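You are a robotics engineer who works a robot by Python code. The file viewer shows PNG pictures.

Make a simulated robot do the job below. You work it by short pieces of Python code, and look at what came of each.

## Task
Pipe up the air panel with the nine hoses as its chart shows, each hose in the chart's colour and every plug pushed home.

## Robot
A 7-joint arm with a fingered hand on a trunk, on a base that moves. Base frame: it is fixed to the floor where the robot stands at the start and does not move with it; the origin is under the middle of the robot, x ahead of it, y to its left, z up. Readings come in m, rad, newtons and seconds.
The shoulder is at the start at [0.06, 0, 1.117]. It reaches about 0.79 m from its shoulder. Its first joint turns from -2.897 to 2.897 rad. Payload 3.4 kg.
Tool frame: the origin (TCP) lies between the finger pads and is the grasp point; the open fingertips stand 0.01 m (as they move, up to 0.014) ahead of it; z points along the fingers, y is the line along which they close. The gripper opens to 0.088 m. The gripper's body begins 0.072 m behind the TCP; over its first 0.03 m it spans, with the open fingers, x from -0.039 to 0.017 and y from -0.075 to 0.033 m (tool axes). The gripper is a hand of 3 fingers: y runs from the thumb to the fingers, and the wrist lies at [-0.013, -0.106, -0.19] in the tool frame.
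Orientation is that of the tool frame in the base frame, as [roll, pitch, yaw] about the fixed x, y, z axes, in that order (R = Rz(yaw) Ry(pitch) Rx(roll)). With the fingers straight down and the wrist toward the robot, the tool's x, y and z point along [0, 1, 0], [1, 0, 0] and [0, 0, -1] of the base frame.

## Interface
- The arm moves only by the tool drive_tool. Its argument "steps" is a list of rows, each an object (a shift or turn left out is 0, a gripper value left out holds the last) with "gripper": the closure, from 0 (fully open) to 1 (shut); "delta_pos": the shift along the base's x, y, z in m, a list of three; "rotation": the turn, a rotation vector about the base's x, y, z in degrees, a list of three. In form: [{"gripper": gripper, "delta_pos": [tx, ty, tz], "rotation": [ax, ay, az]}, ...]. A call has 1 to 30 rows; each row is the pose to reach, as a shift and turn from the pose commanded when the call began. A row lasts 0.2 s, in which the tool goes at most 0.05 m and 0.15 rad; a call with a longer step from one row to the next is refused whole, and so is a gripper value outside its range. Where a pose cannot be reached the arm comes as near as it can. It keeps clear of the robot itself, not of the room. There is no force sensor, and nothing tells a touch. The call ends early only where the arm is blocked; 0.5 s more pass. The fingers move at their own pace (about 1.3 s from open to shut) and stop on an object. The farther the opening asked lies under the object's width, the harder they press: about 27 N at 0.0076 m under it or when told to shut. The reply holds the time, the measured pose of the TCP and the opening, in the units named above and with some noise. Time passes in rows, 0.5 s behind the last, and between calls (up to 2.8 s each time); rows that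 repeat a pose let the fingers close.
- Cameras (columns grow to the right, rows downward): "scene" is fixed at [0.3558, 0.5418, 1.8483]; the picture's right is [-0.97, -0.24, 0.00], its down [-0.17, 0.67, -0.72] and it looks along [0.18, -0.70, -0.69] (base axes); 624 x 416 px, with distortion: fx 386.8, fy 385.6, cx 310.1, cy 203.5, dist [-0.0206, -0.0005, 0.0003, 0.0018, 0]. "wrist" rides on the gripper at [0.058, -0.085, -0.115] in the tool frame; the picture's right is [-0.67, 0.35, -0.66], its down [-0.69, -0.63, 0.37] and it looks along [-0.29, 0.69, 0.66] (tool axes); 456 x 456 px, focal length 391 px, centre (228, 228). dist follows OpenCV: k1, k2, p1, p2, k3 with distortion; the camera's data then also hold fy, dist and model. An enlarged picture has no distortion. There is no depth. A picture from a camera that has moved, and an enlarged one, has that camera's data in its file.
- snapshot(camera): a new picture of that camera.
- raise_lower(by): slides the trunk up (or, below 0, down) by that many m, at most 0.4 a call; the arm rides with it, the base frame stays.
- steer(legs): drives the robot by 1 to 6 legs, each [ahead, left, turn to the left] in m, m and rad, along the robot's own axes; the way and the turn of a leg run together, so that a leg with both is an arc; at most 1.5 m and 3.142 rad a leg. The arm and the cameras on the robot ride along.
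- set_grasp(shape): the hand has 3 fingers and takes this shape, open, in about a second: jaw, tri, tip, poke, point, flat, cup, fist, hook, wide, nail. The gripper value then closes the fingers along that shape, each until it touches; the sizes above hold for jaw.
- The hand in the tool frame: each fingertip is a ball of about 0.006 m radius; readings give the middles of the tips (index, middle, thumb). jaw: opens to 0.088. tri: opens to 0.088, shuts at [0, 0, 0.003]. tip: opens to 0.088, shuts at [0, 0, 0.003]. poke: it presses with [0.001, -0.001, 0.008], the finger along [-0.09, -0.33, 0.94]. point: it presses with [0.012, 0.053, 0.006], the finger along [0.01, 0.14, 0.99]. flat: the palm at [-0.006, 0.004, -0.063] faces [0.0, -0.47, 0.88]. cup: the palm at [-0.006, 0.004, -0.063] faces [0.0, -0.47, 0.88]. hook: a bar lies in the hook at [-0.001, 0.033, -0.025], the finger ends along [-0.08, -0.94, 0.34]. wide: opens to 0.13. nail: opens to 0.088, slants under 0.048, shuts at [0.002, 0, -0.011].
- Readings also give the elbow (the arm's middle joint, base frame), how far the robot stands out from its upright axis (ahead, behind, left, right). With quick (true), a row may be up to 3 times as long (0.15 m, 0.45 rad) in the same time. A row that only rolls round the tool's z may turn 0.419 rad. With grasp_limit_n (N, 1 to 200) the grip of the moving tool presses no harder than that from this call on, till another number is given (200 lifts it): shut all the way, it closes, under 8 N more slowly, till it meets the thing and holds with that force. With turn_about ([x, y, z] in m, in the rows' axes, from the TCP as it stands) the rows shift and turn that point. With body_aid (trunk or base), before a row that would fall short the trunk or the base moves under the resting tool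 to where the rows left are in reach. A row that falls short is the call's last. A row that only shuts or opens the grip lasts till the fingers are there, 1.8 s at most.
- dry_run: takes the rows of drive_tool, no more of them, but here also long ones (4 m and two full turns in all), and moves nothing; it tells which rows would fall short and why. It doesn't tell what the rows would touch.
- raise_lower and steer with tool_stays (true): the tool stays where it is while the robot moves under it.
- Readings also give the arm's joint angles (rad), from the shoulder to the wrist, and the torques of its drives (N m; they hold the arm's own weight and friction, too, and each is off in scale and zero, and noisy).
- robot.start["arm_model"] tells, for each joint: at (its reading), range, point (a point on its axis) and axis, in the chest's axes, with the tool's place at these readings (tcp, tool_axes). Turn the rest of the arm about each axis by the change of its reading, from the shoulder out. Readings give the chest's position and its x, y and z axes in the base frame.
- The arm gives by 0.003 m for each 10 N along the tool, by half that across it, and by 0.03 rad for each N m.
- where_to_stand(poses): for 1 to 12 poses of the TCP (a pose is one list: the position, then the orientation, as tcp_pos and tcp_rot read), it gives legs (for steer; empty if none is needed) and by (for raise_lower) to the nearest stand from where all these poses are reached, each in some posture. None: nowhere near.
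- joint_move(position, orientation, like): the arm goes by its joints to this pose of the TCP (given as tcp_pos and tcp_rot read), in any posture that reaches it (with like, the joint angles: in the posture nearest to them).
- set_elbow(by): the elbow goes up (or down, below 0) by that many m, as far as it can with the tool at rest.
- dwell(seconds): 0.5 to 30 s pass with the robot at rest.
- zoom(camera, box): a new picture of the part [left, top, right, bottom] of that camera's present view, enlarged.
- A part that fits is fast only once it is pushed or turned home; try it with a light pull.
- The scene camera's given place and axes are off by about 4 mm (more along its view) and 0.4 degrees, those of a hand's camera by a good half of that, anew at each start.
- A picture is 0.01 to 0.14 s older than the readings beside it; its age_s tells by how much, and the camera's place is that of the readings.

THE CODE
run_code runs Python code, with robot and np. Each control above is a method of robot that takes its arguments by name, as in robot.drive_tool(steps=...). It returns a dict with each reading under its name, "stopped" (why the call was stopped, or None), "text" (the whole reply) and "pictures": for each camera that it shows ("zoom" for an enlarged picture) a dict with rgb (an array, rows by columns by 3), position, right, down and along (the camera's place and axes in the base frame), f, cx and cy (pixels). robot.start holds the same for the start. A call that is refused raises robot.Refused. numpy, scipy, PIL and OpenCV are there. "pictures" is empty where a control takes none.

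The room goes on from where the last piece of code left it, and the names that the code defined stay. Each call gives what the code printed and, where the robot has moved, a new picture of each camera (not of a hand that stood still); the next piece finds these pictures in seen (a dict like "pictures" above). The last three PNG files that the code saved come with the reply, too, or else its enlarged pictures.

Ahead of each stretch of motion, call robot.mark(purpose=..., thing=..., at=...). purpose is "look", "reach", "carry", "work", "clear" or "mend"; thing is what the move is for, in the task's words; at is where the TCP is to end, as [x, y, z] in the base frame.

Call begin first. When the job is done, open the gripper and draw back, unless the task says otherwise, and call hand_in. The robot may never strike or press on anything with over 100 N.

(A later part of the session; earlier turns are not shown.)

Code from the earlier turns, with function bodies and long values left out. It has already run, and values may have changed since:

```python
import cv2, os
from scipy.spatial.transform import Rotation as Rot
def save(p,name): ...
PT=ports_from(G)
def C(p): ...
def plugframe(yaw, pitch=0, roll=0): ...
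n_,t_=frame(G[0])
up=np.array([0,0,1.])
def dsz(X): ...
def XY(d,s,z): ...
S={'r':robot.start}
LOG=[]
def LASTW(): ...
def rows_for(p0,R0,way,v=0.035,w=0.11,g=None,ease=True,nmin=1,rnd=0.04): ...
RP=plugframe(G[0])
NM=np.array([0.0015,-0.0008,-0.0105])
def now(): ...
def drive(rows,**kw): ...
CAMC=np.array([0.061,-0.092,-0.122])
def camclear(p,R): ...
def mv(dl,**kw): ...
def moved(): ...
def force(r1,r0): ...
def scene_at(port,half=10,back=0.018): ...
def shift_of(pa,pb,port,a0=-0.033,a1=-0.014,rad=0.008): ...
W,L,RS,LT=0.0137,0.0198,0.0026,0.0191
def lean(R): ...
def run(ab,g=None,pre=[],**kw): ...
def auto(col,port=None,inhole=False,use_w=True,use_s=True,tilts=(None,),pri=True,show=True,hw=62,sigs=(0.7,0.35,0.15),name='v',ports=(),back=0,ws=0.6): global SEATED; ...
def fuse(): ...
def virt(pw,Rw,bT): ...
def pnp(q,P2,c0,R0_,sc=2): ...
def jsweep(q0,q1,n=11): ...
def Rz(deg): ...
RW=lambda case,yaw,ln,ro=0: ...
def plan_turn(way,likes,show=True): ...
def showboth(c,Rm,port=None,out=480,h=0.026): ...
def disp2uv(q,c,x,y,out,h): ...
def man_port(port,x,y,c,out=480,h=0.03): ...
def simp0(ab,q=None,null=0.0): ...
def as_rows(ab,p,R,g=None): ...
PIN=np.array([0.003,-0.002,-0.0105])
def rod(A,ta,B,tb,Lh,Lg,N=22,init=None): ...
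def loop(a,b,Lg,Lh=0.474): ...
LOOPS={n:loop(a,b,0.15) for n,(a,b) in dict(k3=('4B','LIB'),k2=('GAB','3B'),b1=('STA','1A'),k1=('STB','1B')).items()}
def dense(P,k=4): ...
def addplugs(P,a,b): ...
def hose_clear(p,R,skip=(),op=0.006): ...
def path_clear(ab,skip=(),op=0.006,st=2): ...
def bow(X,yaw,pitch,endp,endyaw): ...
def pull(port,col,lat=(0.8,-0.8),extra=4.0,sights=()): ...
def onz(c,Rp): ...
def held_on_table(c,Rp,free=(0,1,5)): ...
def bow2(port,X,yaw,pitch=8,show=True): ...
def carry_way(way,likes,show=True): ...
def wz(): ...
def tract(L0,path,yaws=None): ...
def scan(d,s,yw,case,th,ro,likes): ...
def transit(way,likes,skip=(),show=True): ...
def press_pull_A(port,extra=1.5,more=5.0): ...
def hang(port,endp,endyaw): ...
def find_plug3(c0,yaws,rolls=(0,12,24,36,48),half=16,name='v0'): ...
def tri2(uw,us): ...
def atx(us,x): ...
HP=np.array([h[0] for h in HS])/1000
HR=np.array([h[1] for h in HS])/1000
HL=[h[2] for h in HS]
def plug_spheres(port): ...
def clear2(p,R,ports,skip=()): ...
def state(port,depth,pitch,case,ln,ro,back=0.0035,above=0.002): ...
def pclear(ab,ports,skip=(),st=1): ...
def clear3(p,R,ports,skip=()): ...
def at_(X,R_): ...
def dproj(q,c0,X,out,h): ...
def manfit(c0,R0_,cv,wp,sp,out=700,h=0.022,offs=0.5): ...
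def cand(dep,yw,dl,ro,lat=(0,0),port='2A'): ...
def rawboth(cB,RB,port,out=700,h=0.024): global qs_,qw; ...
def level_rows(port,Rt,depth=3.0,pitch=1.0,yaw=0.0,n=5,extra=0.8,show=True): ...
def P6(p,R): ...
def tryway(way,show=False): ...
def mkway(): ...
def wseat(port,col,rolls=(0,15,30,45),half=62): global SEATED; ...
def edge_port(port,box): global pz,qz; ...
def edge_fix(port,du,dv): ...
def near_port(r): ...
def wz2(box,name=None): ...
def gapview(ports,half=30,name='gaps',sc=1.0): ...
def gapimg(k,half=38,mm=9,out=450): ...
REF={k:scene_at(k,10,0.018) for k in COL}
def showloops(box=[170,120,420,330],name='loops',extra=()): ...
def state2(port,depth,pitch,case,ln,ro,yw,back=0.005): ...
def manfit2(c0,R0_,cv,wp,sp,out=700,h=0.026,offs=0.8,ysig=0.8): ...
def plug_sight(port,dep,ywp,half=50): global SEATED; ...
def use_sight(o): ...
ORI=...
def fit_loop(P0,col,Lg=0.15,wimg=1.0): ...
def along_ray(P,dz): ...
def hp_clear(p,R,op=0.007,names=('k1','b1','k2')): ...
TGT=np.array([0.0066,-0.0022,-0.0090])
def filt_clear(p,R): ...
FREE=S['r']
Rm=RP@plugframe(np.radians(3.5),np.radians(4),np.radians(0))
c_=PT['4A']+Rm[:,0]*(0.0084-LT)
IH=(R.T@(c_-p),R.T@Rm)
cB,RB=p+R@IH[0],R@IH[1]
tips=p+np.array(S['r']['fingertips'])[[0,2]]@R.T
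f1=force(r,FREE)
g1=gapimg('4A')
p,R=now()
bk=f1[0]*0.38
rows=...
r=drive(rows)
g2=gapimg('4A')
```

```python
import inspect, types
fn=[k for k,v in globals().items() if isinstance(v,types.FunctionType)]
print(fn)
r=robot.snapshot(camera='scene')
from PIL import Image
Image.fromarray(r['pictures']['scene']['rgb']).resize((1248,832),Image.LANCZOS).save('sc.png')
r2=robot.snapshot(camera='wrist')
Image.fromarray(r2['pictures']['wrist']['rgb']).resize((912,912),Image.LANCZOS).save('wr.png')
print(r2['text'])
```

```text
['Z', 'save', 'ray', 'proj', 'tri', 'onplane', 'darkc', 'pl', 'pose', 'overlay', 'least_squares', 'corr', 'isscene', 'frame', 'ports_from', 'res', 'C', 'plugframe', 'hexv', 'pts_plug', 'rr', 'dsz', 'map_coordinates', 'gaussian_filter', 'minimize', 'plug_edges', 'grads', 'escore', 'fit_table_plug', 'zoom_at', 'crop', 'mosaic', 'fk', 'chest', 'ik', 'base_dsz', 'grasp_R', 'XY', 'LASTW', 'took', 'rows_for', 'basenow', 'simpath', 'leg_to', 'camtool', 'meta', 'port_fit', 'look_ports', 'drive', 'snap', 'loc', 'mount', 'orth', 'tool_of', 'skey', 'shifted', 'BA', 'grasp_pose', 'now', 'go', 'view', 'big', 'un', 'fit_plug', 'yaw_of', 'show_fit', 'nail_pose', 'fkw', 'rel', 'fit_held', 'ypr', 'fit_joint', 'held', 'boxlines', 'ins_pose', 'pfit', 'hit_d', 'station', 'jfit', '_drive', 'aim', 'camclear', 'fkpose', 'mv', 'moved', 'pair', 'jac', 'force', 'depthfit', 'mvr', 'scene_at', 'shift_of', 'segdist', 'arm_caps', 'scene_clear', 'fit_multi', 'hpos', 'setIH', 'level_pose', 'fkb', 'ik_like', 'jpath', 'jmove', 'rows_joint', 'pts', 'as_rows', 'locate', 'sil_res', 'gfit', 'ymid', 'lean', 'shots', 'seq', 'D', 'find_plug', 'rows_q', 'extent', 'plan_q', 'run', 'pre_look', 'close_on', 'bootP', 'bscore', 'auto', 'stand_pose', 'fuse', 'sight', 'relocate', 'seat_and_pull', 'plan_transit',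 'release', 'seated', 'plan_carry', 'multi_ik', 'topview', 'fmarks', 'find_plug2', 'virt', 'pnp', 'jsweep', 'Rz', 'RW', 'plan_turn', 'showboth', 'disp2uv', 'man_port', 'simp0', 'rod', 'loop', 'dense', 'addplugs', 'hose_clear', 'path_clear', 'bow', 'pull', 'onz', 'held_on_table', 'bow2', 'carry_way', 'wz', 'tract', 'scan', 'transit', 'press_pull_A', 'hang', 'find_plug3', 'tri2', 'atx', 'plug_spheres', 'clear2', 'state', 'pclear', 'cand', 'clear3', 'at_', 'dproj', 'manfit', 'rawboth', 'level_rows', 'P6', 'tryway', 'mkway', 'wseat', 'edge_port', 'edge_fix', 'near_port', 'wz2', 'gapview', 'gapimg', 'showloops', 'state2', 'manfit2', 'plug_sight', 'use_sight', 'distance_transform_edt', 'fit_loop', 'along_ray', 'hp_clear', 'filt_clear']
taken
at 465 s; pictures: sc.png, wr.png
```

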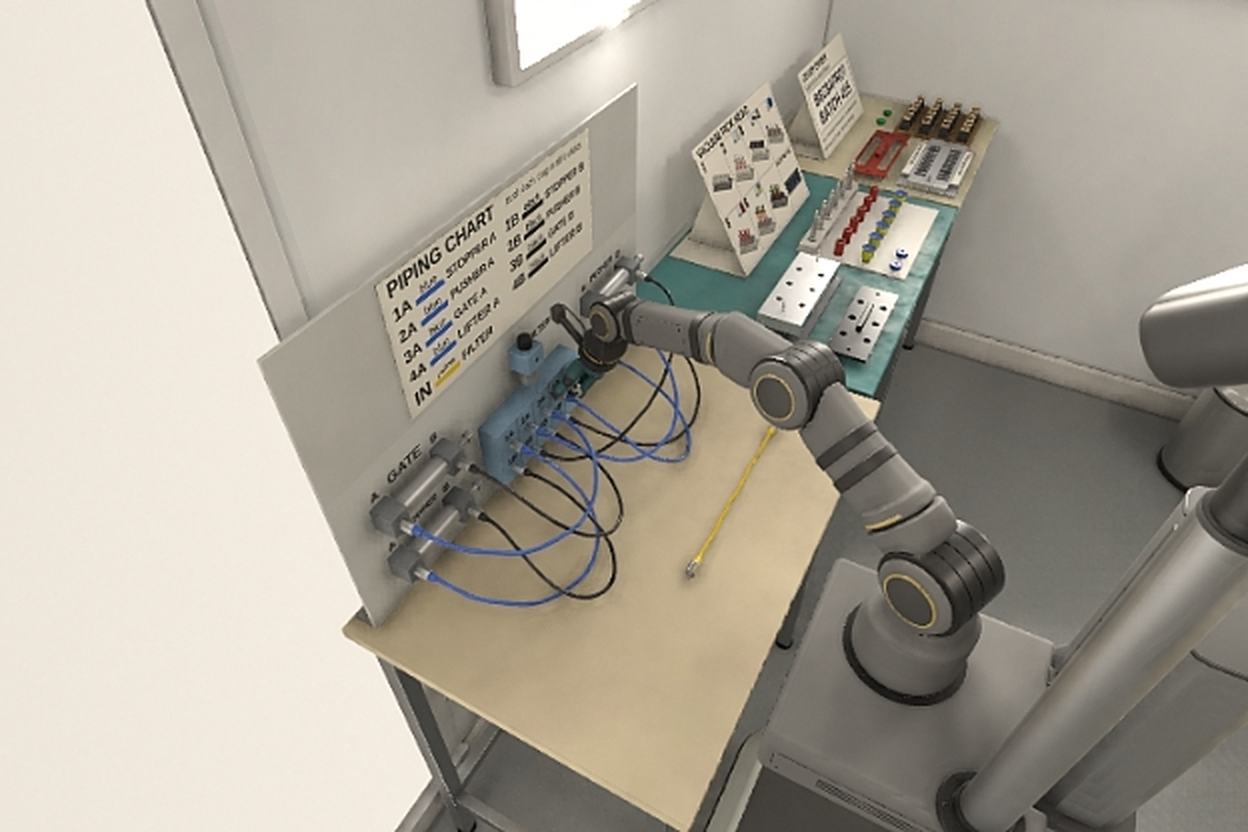

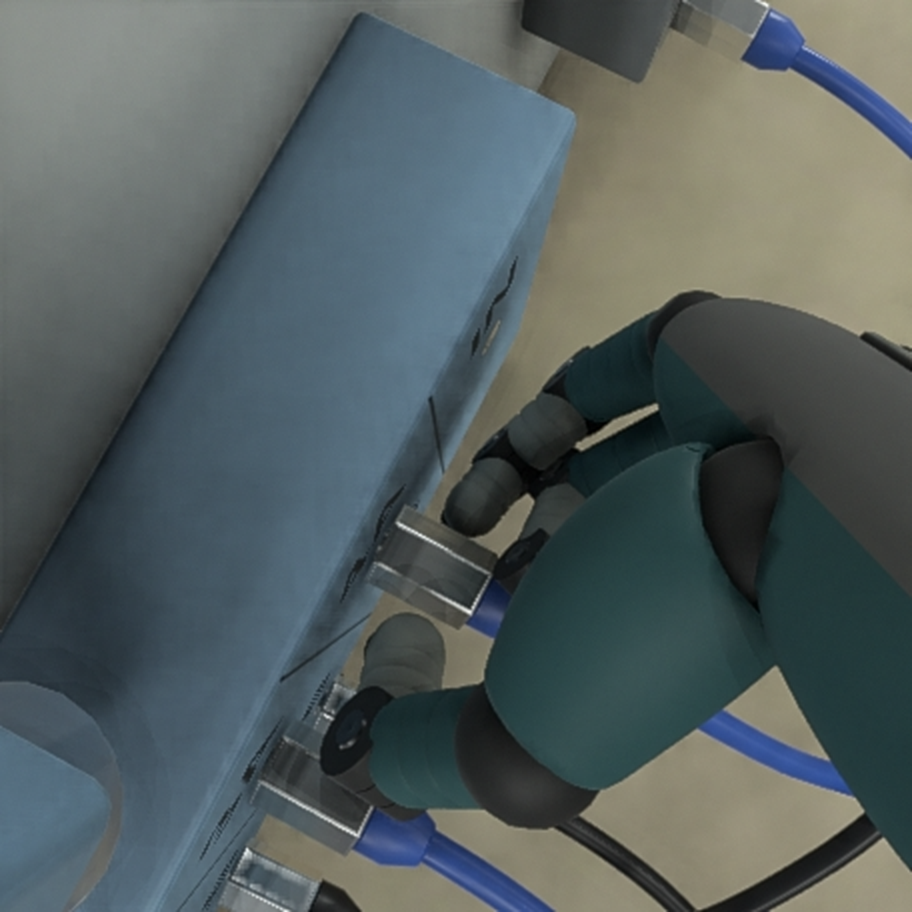

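```python
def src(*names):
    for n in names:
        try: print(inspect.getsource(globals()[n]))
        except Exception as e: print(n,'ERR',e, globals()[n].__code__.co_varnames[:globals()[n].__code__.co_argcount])
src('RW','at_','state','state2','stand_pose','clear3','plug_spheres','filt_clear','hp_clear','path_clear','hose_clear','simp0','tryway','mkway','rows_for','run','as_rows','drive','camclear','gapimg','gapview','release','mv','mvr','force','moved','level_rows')
```

```text
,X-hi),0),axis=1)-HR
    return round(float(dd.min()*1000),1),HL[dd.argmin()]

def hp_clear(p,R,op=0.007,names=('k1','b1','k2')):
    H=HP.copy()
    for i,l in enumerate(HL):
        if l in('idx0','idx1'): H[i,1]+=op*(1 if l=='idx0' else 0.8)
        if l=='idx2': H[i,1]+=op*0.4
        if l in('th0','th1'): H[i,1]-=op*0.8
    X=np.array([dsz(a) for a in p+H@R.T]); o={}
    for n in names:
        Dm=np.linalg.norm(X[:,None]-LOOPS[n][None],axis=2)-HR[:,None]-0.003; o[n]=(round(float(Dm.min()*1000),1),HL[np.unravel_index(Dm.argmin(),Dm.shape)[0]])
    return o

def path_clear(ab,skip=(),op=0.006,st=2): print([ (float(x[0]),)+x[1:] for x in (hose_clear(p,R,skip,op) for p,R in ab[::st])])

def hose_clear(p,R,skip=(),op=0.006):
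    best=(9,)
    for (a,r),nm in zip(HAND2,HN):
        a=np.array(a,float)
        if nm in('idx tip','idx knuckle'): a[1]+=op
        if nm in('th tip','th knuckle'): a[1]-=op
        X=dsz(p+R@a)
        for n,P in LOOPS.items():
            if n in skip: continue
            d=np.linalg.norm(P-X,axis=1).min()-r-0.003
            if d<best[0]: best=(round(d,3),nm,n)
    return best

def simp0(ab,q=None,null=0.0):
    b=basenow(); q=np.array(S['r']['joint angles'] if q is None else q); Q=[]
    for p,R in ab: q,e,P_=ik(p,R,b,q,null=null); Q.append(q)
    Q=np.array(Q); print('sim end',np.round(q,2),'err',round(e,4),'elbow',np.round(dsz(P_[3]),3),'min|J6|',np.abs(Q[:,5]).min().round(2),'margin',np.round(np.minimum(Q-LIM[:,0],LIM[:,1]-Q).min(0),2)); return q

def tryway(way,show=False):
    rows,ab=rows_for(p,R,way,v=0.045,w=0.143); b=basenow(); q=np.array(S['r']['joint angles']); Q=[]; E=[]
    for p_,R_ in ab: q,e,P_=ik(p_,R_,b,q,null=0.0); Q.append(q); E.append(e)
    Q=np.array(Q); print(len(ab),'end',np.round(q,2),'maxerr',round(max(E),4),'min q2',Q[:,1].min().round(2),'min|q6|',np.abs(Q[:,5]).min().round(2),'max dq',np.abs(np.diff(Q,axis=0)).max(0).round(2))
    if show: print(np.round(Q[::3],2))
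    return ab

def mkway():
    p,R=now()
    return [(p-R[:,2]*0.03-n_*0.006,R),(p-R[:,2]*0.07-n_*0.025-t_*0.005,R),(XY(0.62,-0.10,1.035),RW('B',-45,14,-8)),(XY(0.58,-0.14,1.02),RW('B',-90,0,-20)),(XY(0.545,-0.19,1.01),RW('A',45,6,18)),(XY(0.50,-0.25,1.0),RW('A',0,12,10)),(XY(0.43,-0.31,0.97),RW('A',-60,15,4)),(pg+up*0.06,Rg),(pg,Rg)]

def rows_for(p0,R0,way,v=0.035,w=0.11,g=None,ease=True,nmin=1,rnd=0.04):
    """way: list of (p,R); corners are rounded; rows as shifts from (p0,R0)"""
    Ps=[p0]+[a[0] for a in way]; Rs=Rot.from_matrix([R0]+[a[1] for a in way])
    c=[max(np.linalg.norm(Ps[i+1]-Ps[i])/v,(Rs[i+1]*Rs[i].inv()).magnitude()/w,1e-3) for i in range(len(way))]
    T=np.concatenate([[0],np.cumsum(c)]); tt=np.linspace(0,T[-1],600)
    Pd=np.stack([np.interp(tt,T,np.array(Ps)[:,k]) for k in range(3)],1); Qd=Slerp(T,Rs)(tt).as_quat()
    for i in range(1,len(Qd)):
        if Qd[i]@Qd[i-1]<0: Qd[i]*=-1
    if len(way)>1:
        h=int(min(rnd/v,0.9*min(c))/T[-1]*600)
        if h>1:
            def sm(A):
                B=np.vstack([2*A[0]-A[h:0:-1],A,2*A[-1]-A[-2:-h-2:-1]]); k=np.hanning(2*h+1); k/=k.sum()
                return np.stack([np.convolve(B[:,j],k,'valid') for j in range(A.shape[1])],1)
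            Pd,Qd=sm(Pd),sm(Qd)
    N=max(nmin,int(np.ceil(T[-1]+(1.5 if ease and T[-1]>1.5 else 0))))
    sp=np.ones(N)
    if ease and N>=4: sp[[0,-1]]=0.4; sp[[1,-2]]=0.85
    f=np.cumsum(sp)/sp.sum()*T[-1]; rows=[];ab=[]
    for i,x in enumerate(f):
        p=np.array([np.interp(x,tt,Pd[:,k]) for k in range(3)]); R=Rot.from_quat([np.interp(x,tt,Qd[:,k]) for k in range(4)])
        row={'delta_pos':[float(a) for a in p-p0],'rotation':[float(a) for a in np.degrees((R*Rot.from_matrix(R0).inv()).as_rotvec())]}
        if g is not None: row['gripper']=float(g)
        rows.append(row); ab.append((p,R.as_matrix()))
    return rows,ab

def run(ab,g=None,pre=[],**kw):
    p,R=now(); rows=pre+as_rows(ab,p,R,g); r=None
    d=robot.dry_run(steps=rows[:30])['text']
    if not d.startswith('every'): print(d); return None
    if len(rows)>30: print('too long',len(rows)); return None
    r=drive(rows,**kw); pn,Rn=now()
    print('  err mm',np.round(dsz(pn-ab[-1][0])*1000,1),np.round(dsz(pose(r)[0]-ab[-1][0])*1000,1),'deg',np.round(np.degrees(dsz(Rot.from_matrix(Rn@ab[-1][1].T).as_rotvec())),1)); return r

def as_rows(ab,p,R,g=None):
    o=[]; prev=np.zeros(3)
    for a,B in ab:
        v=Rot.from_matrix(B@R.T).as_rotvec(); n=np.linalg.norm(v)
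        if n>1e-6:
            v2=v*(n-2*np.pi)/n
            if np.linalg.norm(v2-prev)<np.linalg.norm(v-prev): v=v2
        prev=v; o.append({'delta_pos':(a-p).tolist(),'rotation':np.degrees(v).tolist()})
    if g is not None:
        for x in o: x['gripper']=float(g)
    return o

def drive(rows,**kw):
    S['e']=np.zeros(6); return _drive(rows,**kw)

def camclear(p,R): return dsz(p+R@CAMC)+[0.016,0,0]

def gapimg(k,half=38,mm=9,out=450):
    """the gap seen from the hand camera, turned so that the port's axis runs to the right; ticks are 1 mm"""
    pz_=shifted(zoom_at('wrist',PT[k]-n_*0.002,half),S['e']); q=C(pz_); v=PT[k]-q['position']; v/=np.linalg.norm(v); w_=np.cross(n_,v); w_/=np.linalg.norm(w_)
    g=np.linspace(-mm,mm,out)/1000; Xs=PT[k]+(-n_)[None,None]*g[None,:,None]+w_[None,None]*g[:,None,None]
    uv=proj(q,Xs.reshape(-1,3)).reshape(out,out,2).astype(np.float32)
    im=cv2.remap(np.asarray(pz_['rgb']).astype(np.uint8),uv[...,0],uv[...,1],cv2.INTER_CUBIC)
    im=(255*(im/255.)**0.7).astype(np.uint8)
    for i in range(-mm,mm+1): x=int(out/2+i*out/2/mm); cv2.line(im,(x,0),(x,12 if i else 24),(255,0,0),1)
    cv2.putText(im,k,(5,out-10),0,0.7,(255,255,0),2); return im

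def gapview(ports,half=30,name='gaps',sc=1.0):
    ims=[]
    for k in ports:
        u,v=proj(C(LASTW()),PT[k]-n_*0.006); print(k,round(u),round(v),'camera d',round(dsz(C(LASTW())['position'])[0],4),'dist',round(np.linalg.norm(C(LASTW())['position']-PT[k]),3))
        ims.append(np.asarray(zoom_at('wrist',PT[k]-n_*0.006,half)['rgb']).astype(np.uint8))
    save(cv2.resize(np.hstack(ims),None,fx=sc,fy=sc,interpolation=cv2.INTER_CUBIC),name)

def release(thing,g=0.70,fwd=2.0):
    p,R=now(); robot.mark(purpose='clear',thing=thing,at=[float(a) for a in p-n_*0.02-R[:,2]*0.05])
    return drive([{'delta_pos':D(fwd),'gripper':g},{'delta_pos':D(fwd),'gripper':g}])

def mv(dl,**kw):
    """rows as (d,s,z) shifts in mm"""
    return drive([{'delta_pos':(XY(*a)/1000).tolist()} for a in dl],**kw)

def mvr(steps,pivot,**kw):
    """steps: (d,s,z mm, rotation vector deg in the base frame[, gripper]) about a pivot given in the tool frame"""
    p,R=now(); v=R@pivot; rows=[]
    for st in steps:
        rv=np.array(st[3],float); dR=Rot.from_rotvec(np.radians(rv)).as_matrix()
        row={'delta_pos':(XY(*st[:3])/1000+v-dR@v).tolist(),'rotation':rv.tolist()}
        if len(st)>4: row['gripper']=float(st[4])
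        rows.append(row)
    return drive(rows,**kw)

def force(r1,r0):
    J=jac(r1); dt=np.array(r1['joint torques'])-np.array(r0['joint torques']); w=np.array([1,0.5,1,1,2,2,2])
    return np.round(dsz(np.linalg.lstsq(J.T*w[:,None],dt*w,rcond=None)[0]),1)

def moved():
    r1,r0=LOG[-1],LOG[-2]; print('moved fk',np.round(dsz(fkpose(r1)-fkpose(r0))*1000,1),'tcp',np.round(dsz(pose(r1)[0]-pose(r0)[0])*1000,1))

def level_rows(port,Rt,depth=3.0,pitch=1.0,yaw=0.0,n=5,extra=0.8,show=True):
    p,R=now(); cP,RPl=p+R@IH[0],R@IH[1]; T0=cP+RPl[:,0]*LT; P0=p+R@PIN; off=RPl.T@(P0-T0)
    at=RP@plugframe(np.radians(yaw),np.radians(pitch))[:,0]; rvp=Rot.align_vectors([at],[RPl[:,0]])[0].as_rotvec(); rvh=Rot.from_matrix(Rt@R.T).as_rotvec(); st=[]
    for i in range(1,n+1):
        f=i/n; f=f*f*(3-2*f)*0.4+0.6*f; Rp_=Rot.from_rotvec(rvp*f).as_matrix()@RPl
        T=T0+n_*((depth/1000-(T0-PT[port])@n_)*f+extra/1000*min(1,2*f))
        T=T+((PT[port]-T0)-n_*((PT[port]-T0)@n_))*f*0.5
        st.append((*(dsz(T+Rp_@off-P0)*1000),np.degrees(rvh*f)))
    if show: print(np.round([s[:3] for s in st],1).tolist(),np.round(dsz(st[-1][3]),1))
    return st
at 465 s; pictures: none, as the robot has not moved
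```

```python
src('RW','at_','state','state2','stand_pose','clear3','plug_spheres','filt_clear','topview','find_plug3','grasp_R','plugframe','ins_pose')
print('HP');
for a,r_,l in zip(HP,HR,HL): print(np.round(a*1000,1),round(r_*1000,1),l)
print('PIN',PIN,'TGT',TGT,'NM',NM,'CAMC',CAMC)
print({k:np.round(dsz(v),4).tolist() for k,v in PT.items()})
print(ORI)
print(LOOPS.keys())
```

```text
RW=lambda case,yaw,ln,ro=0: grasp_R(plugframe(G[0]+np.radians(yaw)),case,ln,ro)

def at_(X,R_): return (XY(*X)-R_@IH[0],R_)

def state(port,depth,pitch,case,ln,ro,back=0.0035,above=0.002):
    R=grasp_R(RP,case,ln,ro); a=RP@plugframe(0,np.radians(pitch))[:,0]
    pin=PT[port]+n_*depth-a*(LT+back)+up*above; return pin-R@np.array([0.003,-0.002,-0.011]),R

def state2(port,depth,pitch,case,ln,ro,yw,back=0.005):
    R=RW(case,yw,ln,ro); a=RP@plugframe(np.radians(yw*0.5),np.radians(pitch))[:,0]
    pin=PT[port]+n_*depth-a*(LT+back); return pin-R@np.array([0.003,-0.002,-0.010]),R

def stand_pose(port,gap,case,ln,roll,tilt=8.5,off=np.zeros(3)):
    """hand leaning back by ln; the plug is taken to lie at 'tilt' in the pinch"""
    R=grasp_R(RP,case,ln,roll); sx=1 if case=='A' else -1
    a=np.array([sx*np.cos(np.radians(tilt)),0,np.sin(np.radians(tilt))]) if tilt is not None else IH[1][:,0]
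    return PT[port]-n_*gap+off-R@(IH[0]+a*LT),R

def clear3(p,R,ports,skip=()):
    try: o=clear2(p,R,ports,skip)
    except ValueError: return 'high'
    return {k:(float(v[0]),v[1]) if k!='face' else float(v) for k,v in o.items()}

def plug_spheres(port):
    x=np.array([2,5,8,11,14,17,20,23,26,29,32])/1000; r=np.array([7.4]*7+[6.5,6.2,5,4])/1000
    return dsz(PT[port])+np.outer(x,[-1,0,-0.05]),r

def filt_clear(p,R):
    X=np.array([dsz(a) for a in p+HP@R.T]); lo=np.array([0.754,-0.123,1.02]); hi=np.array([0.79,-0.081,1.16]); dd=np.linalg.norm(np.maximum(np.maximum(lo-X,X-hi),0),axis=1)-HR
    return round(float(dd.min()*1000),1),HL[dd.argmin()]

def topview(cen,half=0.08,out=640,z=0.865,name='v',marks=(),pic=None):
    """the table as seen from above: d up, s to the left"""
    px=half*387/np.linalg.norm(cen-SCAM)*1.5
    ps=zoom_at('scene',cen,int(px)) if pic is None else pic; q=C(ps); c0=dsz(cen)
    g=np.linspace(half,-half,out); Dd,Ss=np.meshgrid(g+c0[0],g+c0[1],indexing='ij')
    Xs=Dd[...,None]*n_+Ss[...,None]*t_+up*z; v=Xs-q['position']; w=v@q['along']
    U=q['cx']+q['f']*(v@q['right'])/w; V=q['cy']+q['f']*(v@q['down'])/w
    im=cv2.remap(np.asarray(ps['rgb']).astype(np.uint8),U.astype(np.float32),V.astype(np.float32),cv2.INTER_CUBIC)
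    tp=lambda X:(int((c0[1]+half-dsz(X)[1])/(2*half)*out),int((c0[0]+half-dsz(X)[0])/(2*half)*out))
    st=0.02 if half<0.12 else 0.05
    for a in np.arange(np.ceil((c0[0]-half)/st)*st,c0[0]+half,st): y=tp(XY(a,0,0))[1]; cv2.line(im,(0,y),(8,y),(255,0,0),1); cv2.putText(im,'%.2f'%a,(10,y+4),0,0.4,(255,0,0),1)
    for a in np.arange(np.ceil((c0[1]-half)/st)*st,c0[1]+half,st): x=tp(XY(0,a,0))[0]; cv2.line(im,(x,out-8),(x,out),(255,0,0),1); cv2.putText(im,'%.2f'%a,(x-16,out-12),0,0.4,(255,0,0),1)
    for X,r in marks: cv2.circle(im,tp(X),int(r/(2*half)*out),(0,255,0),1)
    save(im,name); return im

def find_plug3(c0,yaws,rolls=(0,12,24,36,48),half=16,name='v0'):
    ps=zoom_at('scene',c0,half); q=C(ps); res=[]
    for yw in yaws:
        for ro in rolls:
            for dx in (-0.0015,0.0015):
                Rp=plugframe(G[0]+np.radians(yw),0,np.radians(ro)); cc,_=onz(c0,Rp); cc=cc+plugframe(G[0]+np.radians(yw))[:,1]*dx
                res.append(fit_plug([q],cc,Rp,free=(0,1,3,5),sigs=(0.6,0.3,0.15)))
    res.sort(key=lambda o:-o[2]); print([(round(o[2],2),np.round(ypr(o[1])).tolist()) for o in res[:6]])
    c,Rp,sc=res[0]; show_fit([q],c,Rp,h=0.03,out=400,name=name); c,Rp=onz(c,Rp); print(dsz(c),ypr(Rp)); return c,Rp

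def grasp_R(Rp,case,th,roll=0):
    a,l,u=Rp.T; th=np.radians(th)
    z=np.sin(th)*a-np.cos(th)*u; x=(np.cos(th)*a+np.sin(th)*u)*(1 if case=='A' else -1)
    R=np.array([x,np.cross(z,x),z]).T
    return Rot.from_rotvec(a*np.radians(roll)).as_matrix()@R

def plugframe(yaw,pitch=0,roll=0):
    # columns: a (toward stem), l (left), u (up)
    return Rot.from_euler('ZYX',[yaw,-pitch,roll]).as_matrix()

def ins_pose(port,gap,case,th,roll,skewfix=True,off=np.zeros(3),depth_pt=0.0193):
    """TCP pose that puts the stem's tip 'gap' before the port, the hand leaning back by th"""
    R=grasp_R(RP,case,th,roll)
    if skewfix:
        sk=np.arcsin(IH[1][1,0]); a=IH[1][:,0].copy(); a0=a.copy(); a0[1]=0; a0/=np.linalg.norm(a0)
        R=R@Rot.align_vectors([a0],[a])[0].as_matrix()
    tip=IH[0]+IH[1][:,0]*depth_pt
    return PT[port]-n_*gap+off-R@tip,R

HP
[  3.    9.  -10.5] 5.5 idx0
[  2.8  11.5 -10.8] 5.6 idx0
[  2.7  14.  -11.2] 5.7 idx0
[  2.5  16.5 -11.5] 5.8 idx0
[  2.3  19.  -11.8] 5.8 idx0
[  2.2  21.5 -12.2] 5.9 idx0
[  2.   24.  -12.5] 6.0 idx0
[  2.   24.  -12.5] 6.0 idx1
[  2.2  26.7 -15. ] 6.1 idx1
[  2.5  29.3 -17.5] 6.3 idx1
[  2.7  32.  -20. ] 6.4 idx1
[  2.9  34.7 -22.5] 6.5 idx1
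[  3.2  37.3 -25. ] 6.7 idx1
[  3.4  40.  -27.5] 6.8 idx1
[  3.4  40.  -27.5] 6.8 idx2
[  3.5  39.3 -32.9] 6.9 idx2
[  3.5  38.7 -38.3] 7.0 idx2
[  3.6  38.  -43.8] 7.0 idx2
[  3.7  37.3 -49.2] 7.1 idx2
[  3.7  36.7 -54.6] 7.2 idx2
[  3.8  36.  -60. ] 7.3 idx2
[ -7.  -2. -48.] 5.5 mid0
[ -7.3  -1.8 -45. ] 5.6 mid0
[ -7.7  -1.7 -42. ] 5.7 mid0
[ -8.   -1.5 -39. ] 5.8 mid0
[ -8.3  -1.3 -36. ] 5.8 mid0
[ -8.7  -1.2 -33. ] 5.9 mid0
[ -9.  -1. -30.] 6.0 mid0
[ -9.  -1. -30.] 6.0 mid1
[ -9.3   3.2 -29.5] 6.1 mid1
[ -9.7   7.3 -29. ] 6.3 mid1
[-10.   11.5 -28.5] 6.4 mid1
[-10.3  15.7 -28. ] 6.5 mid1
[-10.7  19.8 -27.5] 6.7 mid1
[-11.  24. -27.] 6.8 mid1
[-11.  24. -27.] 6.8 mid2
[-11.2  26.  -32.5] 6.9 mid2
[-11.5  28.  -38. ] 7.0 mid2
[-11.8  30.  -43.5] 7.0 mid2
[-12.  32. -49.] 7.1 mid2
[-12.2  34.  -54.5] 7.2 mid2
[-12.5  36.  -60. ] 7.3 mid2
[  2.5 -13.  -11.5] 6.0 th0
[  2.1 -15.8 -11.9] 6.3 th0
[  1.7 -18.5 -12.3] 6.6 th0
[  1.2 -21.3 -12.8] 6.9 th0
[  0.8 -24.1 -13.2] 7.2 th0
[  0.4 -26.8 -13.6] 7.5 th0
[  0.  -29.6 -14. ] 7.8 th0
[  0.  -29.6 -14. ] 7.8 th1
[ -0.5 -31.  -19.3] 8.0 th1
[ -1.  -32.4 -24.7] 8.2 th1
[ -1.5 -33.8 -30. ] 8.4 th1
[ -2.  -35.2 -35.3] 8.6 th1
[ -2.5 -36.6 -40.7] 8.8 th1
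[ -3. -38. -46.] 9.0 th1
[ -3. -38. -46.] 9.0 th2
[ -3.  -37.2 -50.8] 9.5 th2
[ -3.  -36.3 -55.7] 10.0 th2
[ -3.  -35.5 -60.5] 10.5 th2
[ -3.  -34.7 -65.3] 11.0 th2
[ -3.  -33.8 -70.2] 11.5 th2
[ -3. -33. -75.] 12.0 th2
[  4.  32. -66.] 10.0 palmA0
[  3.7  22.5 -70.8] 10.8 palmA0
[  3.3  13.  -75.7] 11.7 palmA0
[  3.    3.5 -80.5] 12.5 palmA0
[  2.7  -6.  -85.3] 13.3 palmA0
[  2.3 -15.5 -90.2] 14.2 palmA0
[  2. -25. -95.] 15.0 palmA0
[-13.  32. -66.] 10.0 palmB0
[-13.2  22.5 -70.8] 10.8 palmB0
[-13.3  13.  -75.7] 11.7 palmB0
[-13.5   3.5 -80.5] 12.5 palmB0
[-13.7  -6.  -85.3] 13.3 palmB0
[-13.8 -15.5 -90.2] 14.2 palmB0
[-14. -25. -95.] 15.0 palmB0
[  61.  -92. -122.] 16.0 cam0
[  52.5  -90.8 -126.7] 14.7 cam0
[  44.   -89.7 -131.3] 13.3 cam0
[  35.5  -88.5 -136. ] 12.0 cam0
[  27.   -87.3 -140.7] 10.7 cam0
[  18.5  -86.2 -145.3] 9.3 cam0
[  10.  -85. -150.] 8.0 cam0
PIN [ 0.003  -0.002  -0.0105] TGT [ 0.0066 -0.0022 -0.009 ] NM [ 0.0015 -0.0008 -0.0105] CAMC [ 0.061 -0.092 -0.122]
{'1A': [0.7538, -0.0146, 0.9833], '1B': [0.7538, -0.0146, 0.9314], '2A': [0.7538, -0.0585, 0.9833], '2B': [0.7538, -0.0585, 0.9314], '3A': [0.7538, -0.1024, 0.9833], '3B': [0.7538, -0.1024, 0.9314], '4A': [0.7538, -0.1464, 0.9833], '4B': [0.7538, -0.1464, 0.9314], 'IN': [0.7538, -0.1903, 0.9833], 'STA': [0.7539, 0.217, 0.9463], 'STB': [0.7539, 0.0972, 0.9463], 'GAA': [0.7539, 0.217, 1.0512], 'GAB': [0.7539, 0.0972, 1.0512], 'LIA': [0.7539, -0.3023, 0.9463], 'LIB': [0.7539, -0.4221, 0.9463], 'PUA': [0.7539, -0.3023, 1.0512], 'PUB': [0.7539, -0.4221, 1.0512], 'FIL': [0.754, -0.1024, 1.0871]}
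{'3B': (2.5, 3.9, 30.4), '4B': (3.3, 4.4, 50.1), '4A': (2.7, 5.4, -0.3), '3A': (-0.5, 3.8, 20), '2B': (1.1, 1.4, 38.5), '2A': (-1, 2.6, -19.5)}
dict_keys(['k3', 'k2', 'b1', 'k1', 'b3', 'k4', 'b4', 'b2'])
at 465 s; pictures: none, as the robot has not moved
```

```python
p,R=now(); dirn=XY(0,-np.sin(np.radians(38)),np.cos(np.radians(38)))
R2=RW('A',0,21,38); pe=p+dirn*0.058-n_*0.004
print(np.round(dsz(p),4),np.round(np.degrees(Rot.from_matrix(R@RW('A',0,27,38).T).as_rotvec()),1))
rows,ab=rows_for(p,R,[(p+dirn*0.022-n_*0.002,R),(pe,R2)],v=0.022,w=0.08)
for a,B in ab: print(np.round(dsz(a),3),np.round(camclear(a,B),3),filt_clear(a,B),clear3(a,B,['3A','4B','3B']))
print(np.round(dsz(pe+R2@np.array([0.058,-0.085,-0.115])),4)); simp0(ab)
```

```text
[ 0.7455 -0.1397  0.9761] [-0.1 -0.6  0.7]
[ 0.745 -0.144  0.981] [ 0.758 -0.155  1.145] (12.1, 'th0') {'3A': (22.0, 'th0'), '4B': (37.6, 'idx0'), '3B': (63.7, 'idx0'), 'hose': (13.1, 'mid1:b3'), 'face': 5.5}
[ 0.744 -0.152  0.992] [ 0.758 -0.164  1.157] (14.2, 'th0') {'3A': (36.1, 'th0'), '4B': (51.6, 'idx0'), '3B': (77.7, 'idx0'), 'hose': (26.4, 'mid1:b3'), 'face': 6.6}
[ 0.743 -0.163  1.005] [ 0.763 -0.174  1.17 ] (22.0, 'th0') {'3A': (52.8, 'th0'), '4B': (68.2, 'idx0'), '3B': (94.3, 'idx0'), 'hose': (39.6, 'idx0:b3'), 'face': 7.3}
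[ 0.742 -0.171  1.017] [ 0.768 -0.183  1.18 ] (29.5, 'th0') {'3A': (67.1, 'th0'), '4B': (82.4, 'idx0'), '3B': (108.4, 'idx0'), 'hose': (51.9, 'idx0:b3'), 'face': 7.7}
[ 0.742 -0.175  1.022] [ 0.771 -0.186  1.185] (33.2, 'th0') {'3A': (73.8, 'th0'), '4B': (89.0, 'idx0'), '3B': (115.0, 'idx0'), 'hose': (50.0, 'palmA0:b4'), 'face': 8.5}
[ 0.7545 -0.1873  1.1751]
sim end [ 0.43  1.26  0.16  0.24 -0.06  1.37  1.4 ] err 0.0006 elbow [ 0.378 -0.077  1.166] min|J6| 0.88 margin [2.41 0.8  2.39 0.21 2.8  0.64 1.5 ]
at 465 s; pictures: none, as the robot has not moved
```

```python
R2=RW('A',0,24,38); pe=p+dirn*0.05-n_*0.003
rows,ab=rows_for(p,R,[(p+dirn*0.022-n_*0.002,R),(pe,R2)],v=0.024,w=0.08); simp0(ab)
robot.mark(purpose='clear',thing='blue hose, plug 4A',at=[float(a) for a in pe])
r=run(ab,g=0.73)
print(np.round(dsz(C(LASTW())['position']),4))
gapview(['3B','4B','4A'],half=34)
```

```text
sim end [ 0.46  1.06  0.17  0.63 -0.05  1.13  1.44] err 0.0001 elbow [ 0.363 -0.077  1.216] min|J6| 0.88 margin [2.4  1.   2.39 0.6  2.82 0.87 1.5 ]
t 467.2 stopped None tcp dsz [ 0.7415 -0.1681  1.0138] open 0.024 q [0.454, 1.051, 0.157, 0.66, -0.044, 1.115, 1.452] tq [-0.28, -14.76, 0.47, -5.07, 0.02, -0.29, -0.01]
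  err mm [-0.3  2.3 -2.3] [-1.   2.3 -1.7] deg [-0.3 -0.1 -0.2]
[ 0.7452 -0.1796  1.167 ]
3B 142 384 camera d 0.7452 dist 0.248
4B 179 316 camera d 0.7452 dist 0.238
4A 170 330 camera d 0.7452 dist 0.187
at 467 s; pictures: scene, wrist, gaps.png
```

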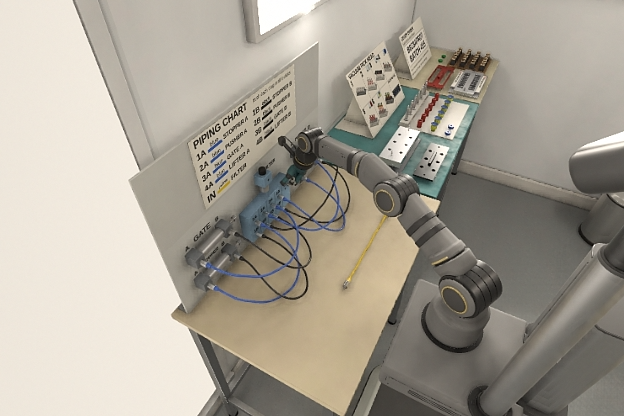

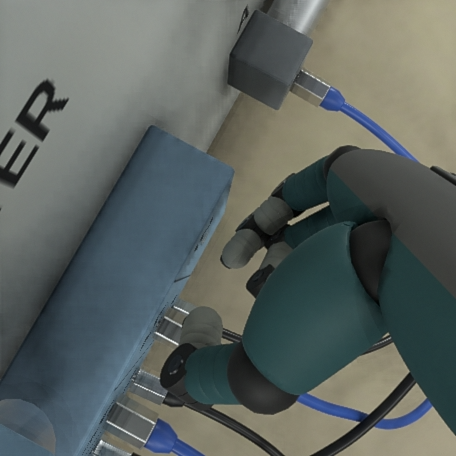

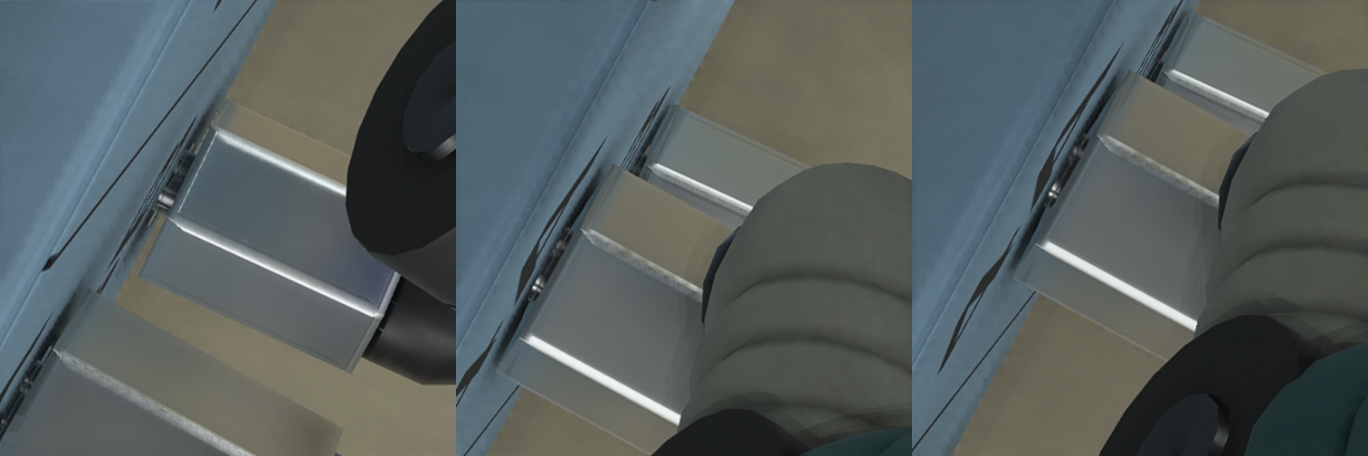

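```python
ims=[gapimg(k,half=24,mm=9,out=540) for k in ('3B','4B','4A','3A')]
save(np.vstack([np.hstack(ims[:2]),np.hstack(ims[2:])]),'g')
```

```text
at 467 s; pictures: g.png
```

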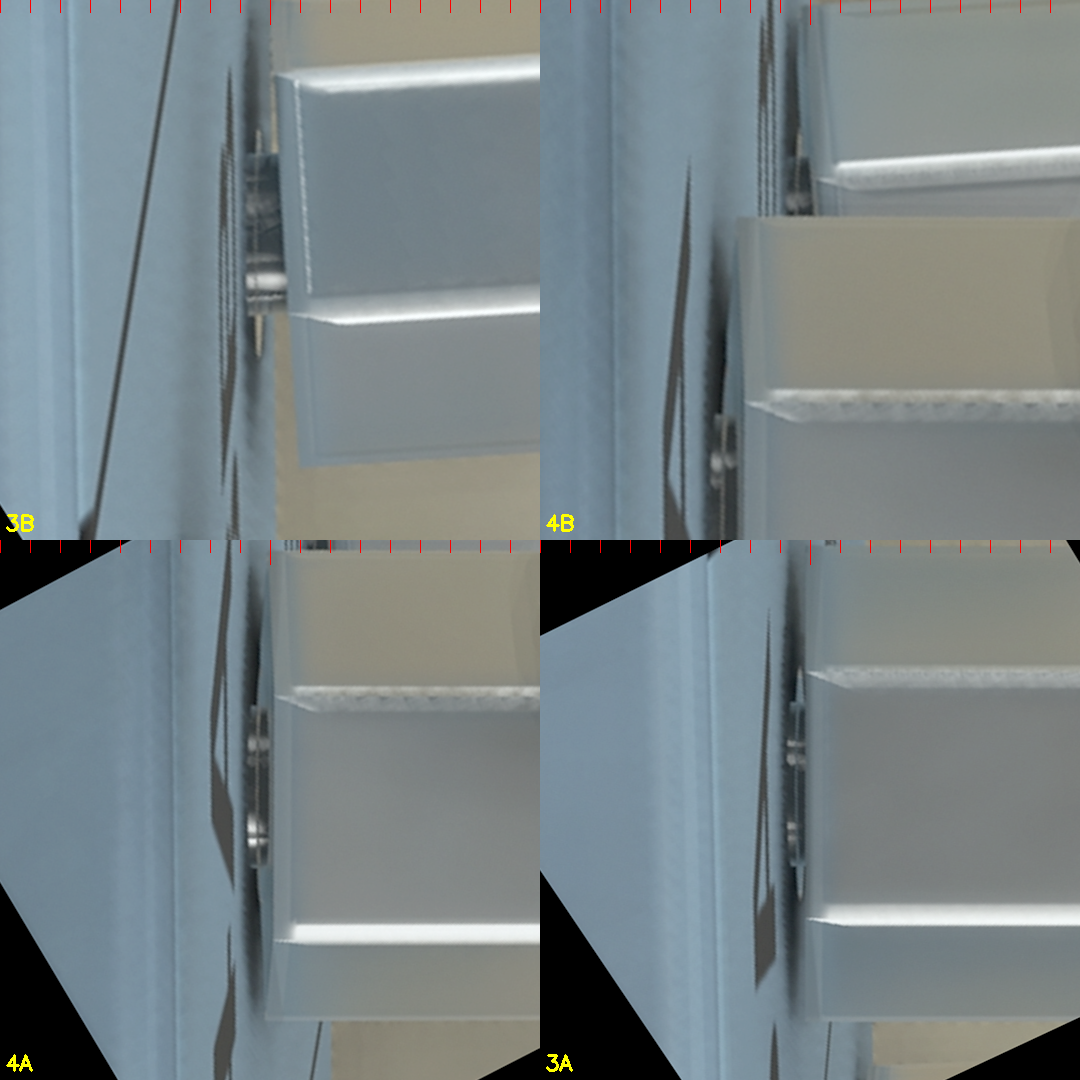

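```python
for k,P in LOOPS.items(): print(k,len(P),np.round(P[0],3),np.round(P[-1],3),'apex',np.round(P[P[:,0].argmin()],3))
showloops(box=[200,150,360,280])
print(robot.start.keys()); print(S['r']['fingertips'])
```

```text
k3 97 [ 0.754 -0.146  0.931] [ 0.754 -0.422  0.946] apex [ 0.573 -0.287  0.875]
k2 121 [0.754 0.097 1.051] [ 0.754 -0.102  0.931] apex [0.557 0.019 0.934]
b1 121 [0.754 0.217 0.946] [ 0.754 -0.015  0.983] apex [0.569 0.077 0.884]
k1 121 [0.754 0.097 0.946] [ 0.754 -0.015  0.931] apex [0.53  0.08  0.889]
b3 97 [ 0.754 -0.146  0.983] [ 0.754 -0.302  0.946] apex [ 0.547 -0.212  0.884]
k4 97 [ 0.754 -0.059  0.931] [ 0.754 -0.422  1.051] apex [ 0.624 -0.248  0.96 ]
b4 97 [ 0.754 -0.059  0.983] [ 0.754 -0.302  1.051] apex [ 0.565 -0.194  0.952]
b2 97 [ 0.754 -0.102  0.983] [0.754 0.217 1.051] apex [0.592 0.066 0.968]
dict_keys(['stopped', 'text', 't', 'tcp_pos', 'tcp_rot', 'opening', 'shape', 'fingertips', 'joint angles', 'joint torques', 'elbow', 'trunk travel left (down, up)', 'robot x, y, heading', 'stands out', 'chest position', 'chest axes', 'pictures', 'arm_model'])
[[0.0019, 0.0179, -0.0104], [-0.0071, -0.003, -0.0397], [0.0028, -0.0178, -0.0121]]
at 467 s; pictures: loops.png
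```

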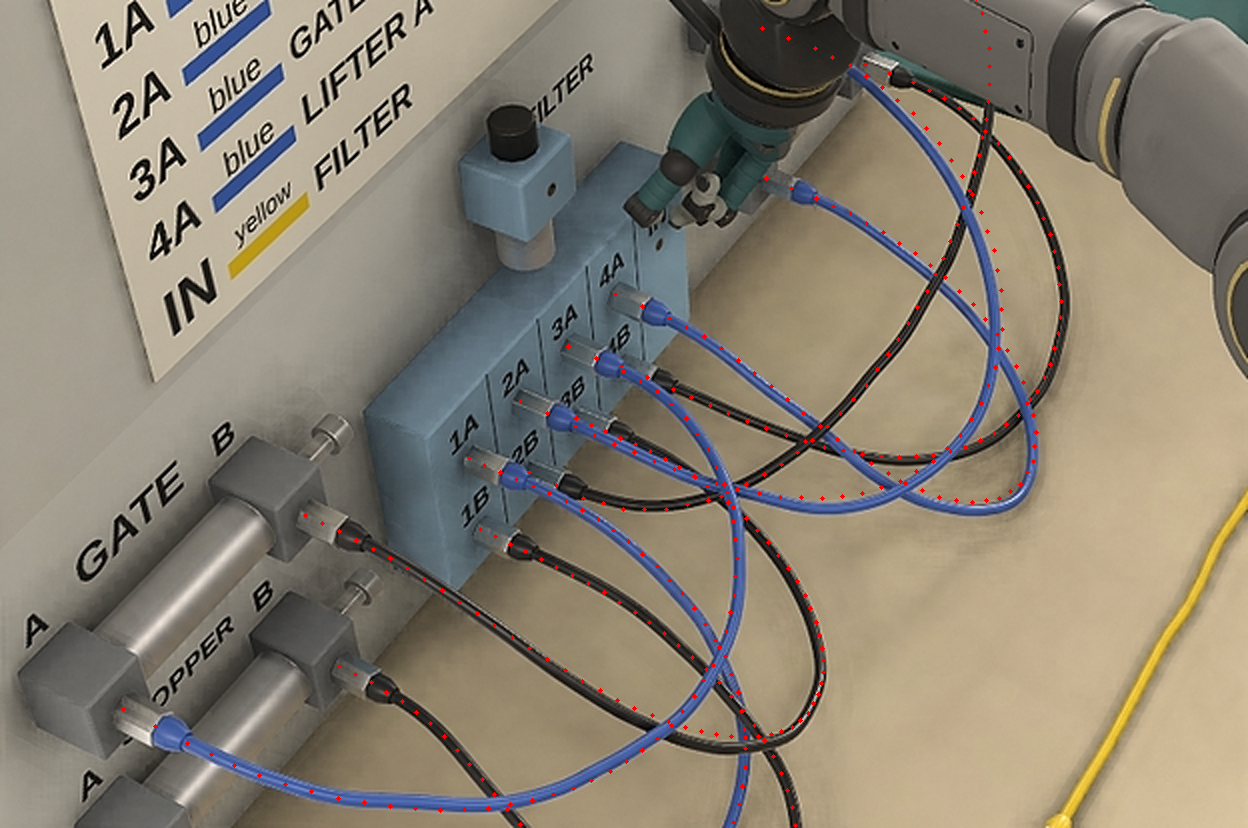

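```python
from scipy.spatial import cKDTree
def caps(L):
    P_=[];R_=[];N_=[]
    for nm,a,ra,b,rb in L:
        n=max(3,int(np.linalg.norm(np.subtract(a,b))/3.5)+1)
        for f in np.linspace(0,1,n): P_.append(np.add(a,np.subtract(b,a)*f)/1000); R_.append((ra+(rb-ra)*f)/1000); N_.append(nm)
    return np.array(P_),np.array(R_),N_
REAR=caps([('rear',(-8,-25,-100),26,(-11,-50,-128),28),('wrist',(-11,-50,-128),28,(-13,-106,-190),34)])
HN_=(np.vstack([HP,REAR[0]]),np.concatenate([HR,REAR[1]]),list(HL)+REAR[2])
Bm_=np.array([n_,t_,up])
def obst(target):
    P_=[];R_=[];N_=[];W_=[]
    for k in PT:
        if k in(target,'IN','FIL'): continue
        a,b=plug_spheres(k); P_+=list(a); R_+=list(b); N_+=[k]*len(b); W_+=[0]*len(b)
    for k,P in LOOPS.items():
        sl=np.concatenate([[0],np.cumsum(np.linalg.norm(np.diff(P,axis=0),axis=1))]); ss=np.arange(0.033,sl[-1]-0.033,0.003)
        Q=np.stack([np.interp(ss,sl,P[:,j]) for j in range(3)],1); ds=np.minimum(ss,sl[-1]-ss)
        own=np.linalg.norm(Q-dsz(PT[target]),axis=1)<0.042
        own&=min(np.linalg.norm(P[0]-dsz(PT[target])),np.linalg.norm(P[-1]-dsz(PT[target])))<0.003
        P_+=list(Q[~own]); R_+=[0.003]*(~own).sum(); N_+=[k]*(~own).sum(); W_+=list(ds[~own]-0.033)
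    return np.array(P_),np.array(R_),N_,np.array(W_)
BOX={'block':([0.754,-0.218,0.90],[0.79,0.014,1.013]),'filter':([0.754,-0.123,1.02],[0.79,-0.081,1.16]),'panel':([0.79,-1,0],[0.9,1,2]),'table':([0.29,-1,0.7],[0.9,1,0.862]),'gate':([0.754,0.04,0.92],[0.79,0.24,1.075]),'lift':([0.754,-0.48,0.92],[0.79,-0.28,1.075])}
def evalp(p,R,H,O,give=0.12,full=False):
    X=(p+H[0]@R.T)@Bm_.T; near=np.linalg.norm(O[0]-X.mean(0),axis=1)<0.22
    Dm=np.linalg.norm(X[:,None]-O[0][near][None],axis=2)-H[1][:,None]-O[1][near][None]
    Dg=Dm+give*O[3][near][None]; best=Dg.min(); o={}
    for k,(lo,hi) in BOX.items():
        dd=np.linalg.norm(np.maximum(np.maximum(np.array(lo)-X,X-np.array(hi)),0),axis=1)-H[1]; best=min(best,dd.min())
        if full and dd.min()<0.015: o[k]=(round(dd.min()*1000,1),H[2][dd.argmin()])
    if not full: return best
    Nn=np.array(O[2])[near]
    for k in set(Nn):
        sub=Dm[:,Nn==k]; i,j=np.unravel_index(sub.argmin(),sub.shape)
        if sub.min()<0.012: o[str(k)]=(round(sub.min()*1000,1),H[2][i],int(O[3][near][Nn==k][j]*1000))
    return round(best*1000,1),{k:tuple(float(x) if not isinstance(x,str) else x for x in v) for k,v in o.items()}
O3=obst('3B'); ax3=RP@plugframe(np.radians(3),np.radians(3))[:,0]
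res_=[]
for case in 'AB':
  for ln in range(0,91,10):
    for ro in range(-100,101,10):
      for yw in (-30,-15,0,15,30):
        R=RW(case,yw,ln,ro)
        for back in (0.016,0.024):
            p=PT['3B']-ax3*back-R@PIN; res_.append((evalp(p,R,HN_,O3),case,ln,ro,yw,back))
res_.sort(key=lambda a:-a[0])
for a in res_[:14]:
    R=RW(a[1],a[4],a[2],a[3]); print(a[1:],evalp(PT['3B']-ax3*a[5]-R@PIN,R,HN_,O3,full=True))
```

```text
('A', 0, 100, -15, 0.016) (np.float64(2.5), {'block': (5.4, 'cam0'), 'panel': (12.6, 'cam0'), 'k2': (10.3, 'mid1', 11.0), 'b3': (9.9, 'th1', 3.0), '4A': (8.4, 'th1', 0.0), '4B': (2.5, 'mid0', 0.0), 'k3': (2.9, 'mid0', 3.0), 'b4': (-2.9, 'wrist', 68.0), '3A': (11.3, 'th0', 0.0)})
('A', 0, 100, -15, 0.024) (np.float64(2.4), {'block': (5.9, 'cam0'), 'table': (14.8, 'idx2'), 'k2': (7.5, 'mid1', 11.0), 'k4': (6.1, 'wrist', 179.0), 'b3': (9.2, 'th1', 9.0), '4A': (11.3, 'th1', 0.0), '4B': (6.5, 'mid0', 0.0), 'k3': (2.7, 'mid0', 9.0), 'b4': (-6.6, 'wrist', 77.0)})
('A', 90, 90, -30, 0.024) (np.float64(2.3), {'b2': (-10.0, 'rear', 114.0), 'b1': (-5.1, 'rear', 73.0), 'k4': (-3.4, 'palmA0', 48.0), 'b4': (-5.3, 'rear', 66.0), '3A': (9.8, 'th1', 0.0)})
('B', 30, -90, 30, 0.024) (np.float64(2.3), {'b2': (-10.0, 'rear', 114.0), 'b1': (-5.1, 'rear', 73.0), 'k4': (-3.4, 'palmA0', 48.0), 'b4': (-5.3, 'rear', 66.0), '3A': (9.8, 'th1', 0.0)})
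('B', 90, -90, -30, 0.024) (np.float64(2.3), {'b2': (-10.0, 'rear', 114.0), 'b1': (-5.1, 'rear', 73.0), 'k4': (-3.4, 'palmA0', 48.0), 'b4': (-5.3, 'rear', 66.0), '3A': (9.8, 'th1', 0.0)})
('B', 60, -90, 0, 0.024) (np.float64(2.3), {'b2': (-10.0, 'rear', 114.0), 'b1': (-5.1, 'rear', 73.0), 'k4': (-3.4, 'palmA0', 48.0), 'b4': (-5.3, 'rear', 66.0), '3A': (9.8, 'th1', 0.0)})
('A', 10, 100, 0, 0.024) (np.float64(1.9), {'block': (3.4, 'cam0'), 'panel': (6.4, 'cam0'), 'table': (14.9, 'idx2'), 'k2': (8.9, 'mid1', 11.0), 'b3': (9.2, 'th1', 6.0), '4A': (9.5, 'th1', 0.0), '4B': (3.4, 'mid0', 0.0), 'k3': (1.1, 'mid0', 9.0), 'b4': (0.1, 'wrist', 56.0)})
('A', 30, 100, 15, 0.016) (np.float64(1.7), {'block': (5.2, 'cam0'), 'panel': (5.5, 'cam0'), 'k2': (9.6, 'mid1', 11.0), 'b3': (9.0, 'th1', 0.0), '4A': (6.5, 'th1', 0.0), '4B': (1.7, 'mid0', 0.0), 'k3': (2.1, 'mid0', 3.0), 'b4': (-4.3, 'wrist', 56.0), '3A': (11.0, 'th0', 0.0)})
('B', 60, -40, 30, 0.016) (np.float64(0.5), {'block': (0.5, 'th0'), 'b2': (-3.0, 'palmB0', 48.0), 'k2': (-0.7, 'palmA0', 47.0), 'k4': (-5.7, 'palmA0', 60.0), 'b3': (-3.8, 'rear', 51.0), '4A': (7.2, 'th1', 0.0), '2B': (10.2, 'mid1', 0.0)})
('A', 20, 100, 0, 0.016) (np.float64(0.5), {'block': (7.6, 'cam0'), 'k2': (8.0, 'mid1', 11.0), 'k4': (7.7, 'wrist', 182.0), 'b3': (9.3, 'th1', 3.0), '4A': (8.4, 'th1', 0.0), '4B': (4.6, 'mid0', 0.0), 'k3': (1.8, 'palmB0', 27.0), 'b4': (-8.7, 'wrist', 77.0), '3A': (11.0, 'th0', 0.0)})
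('A', 30, 100, 15, 0.024) (np.float64(0.1), {'block': (5.7, 'cam0'), 'panel': (13.5, 'cam0'), 'k2': (7.0, 'mid1', 11.0), 'b3': (8.2, 'th1', 6.0), '4A': (9.1, 'th1', 0.0), '4B': (6.0, 'mid0', 0.0), 'k3': (2.0, 'mid0', 9.0), 'b4': (-7.4, 'wrist', 68.0)})
('B', 90, -20, 30, 0.024) (np.float64(-0.2), {'block': (6.9, 'th0'), 'k2': (-6.9, 'palmA0', 56.0), 'k4': (-24.8, 'wrist', 209.0), 'b3': (-0.9, 'rear', 69.0), '4B': (2.5, 'th1', 0.0), 'k3': (-0.3, 'palmA0', 51.0), 'b4': (-13.3, 'wrist', 134.0)})
('A', 50, 80, 30, 0.024) (np.float64(-0.2), {'block': (14.7, 'cam0'), 'b2': (10.6, 'th1', 3.0), 'k2': (6.3, 'mid0', 11.0), 'b3': (-2.5, 'th2', 21.0), '4A': (8.3, 'th2', 0.0), '4B': (8.9, 'mid0', 0.0), 'k3': (-1.6, 'palmB0', 30.0), '3A': (9.9, 'th1', 0.0)})
('B', 80, -70, -30, 0.024) (np.float64(-0.2), {'block': (14.7, 'idx0'), 'b2': (-2.7, 'rear', 102.0), 'b1': (-4.9, 'rear', 64.0), 'k4': (0.2, 'palmA0', 39.0), '2B': (9.2, 'mid1', 0.0), 'b4': (-6.9, 'rear', 57.0), '3A': (9.5, 'th1', 0.0)})
at 467 s; pictures: none, as the robot has not moved
```

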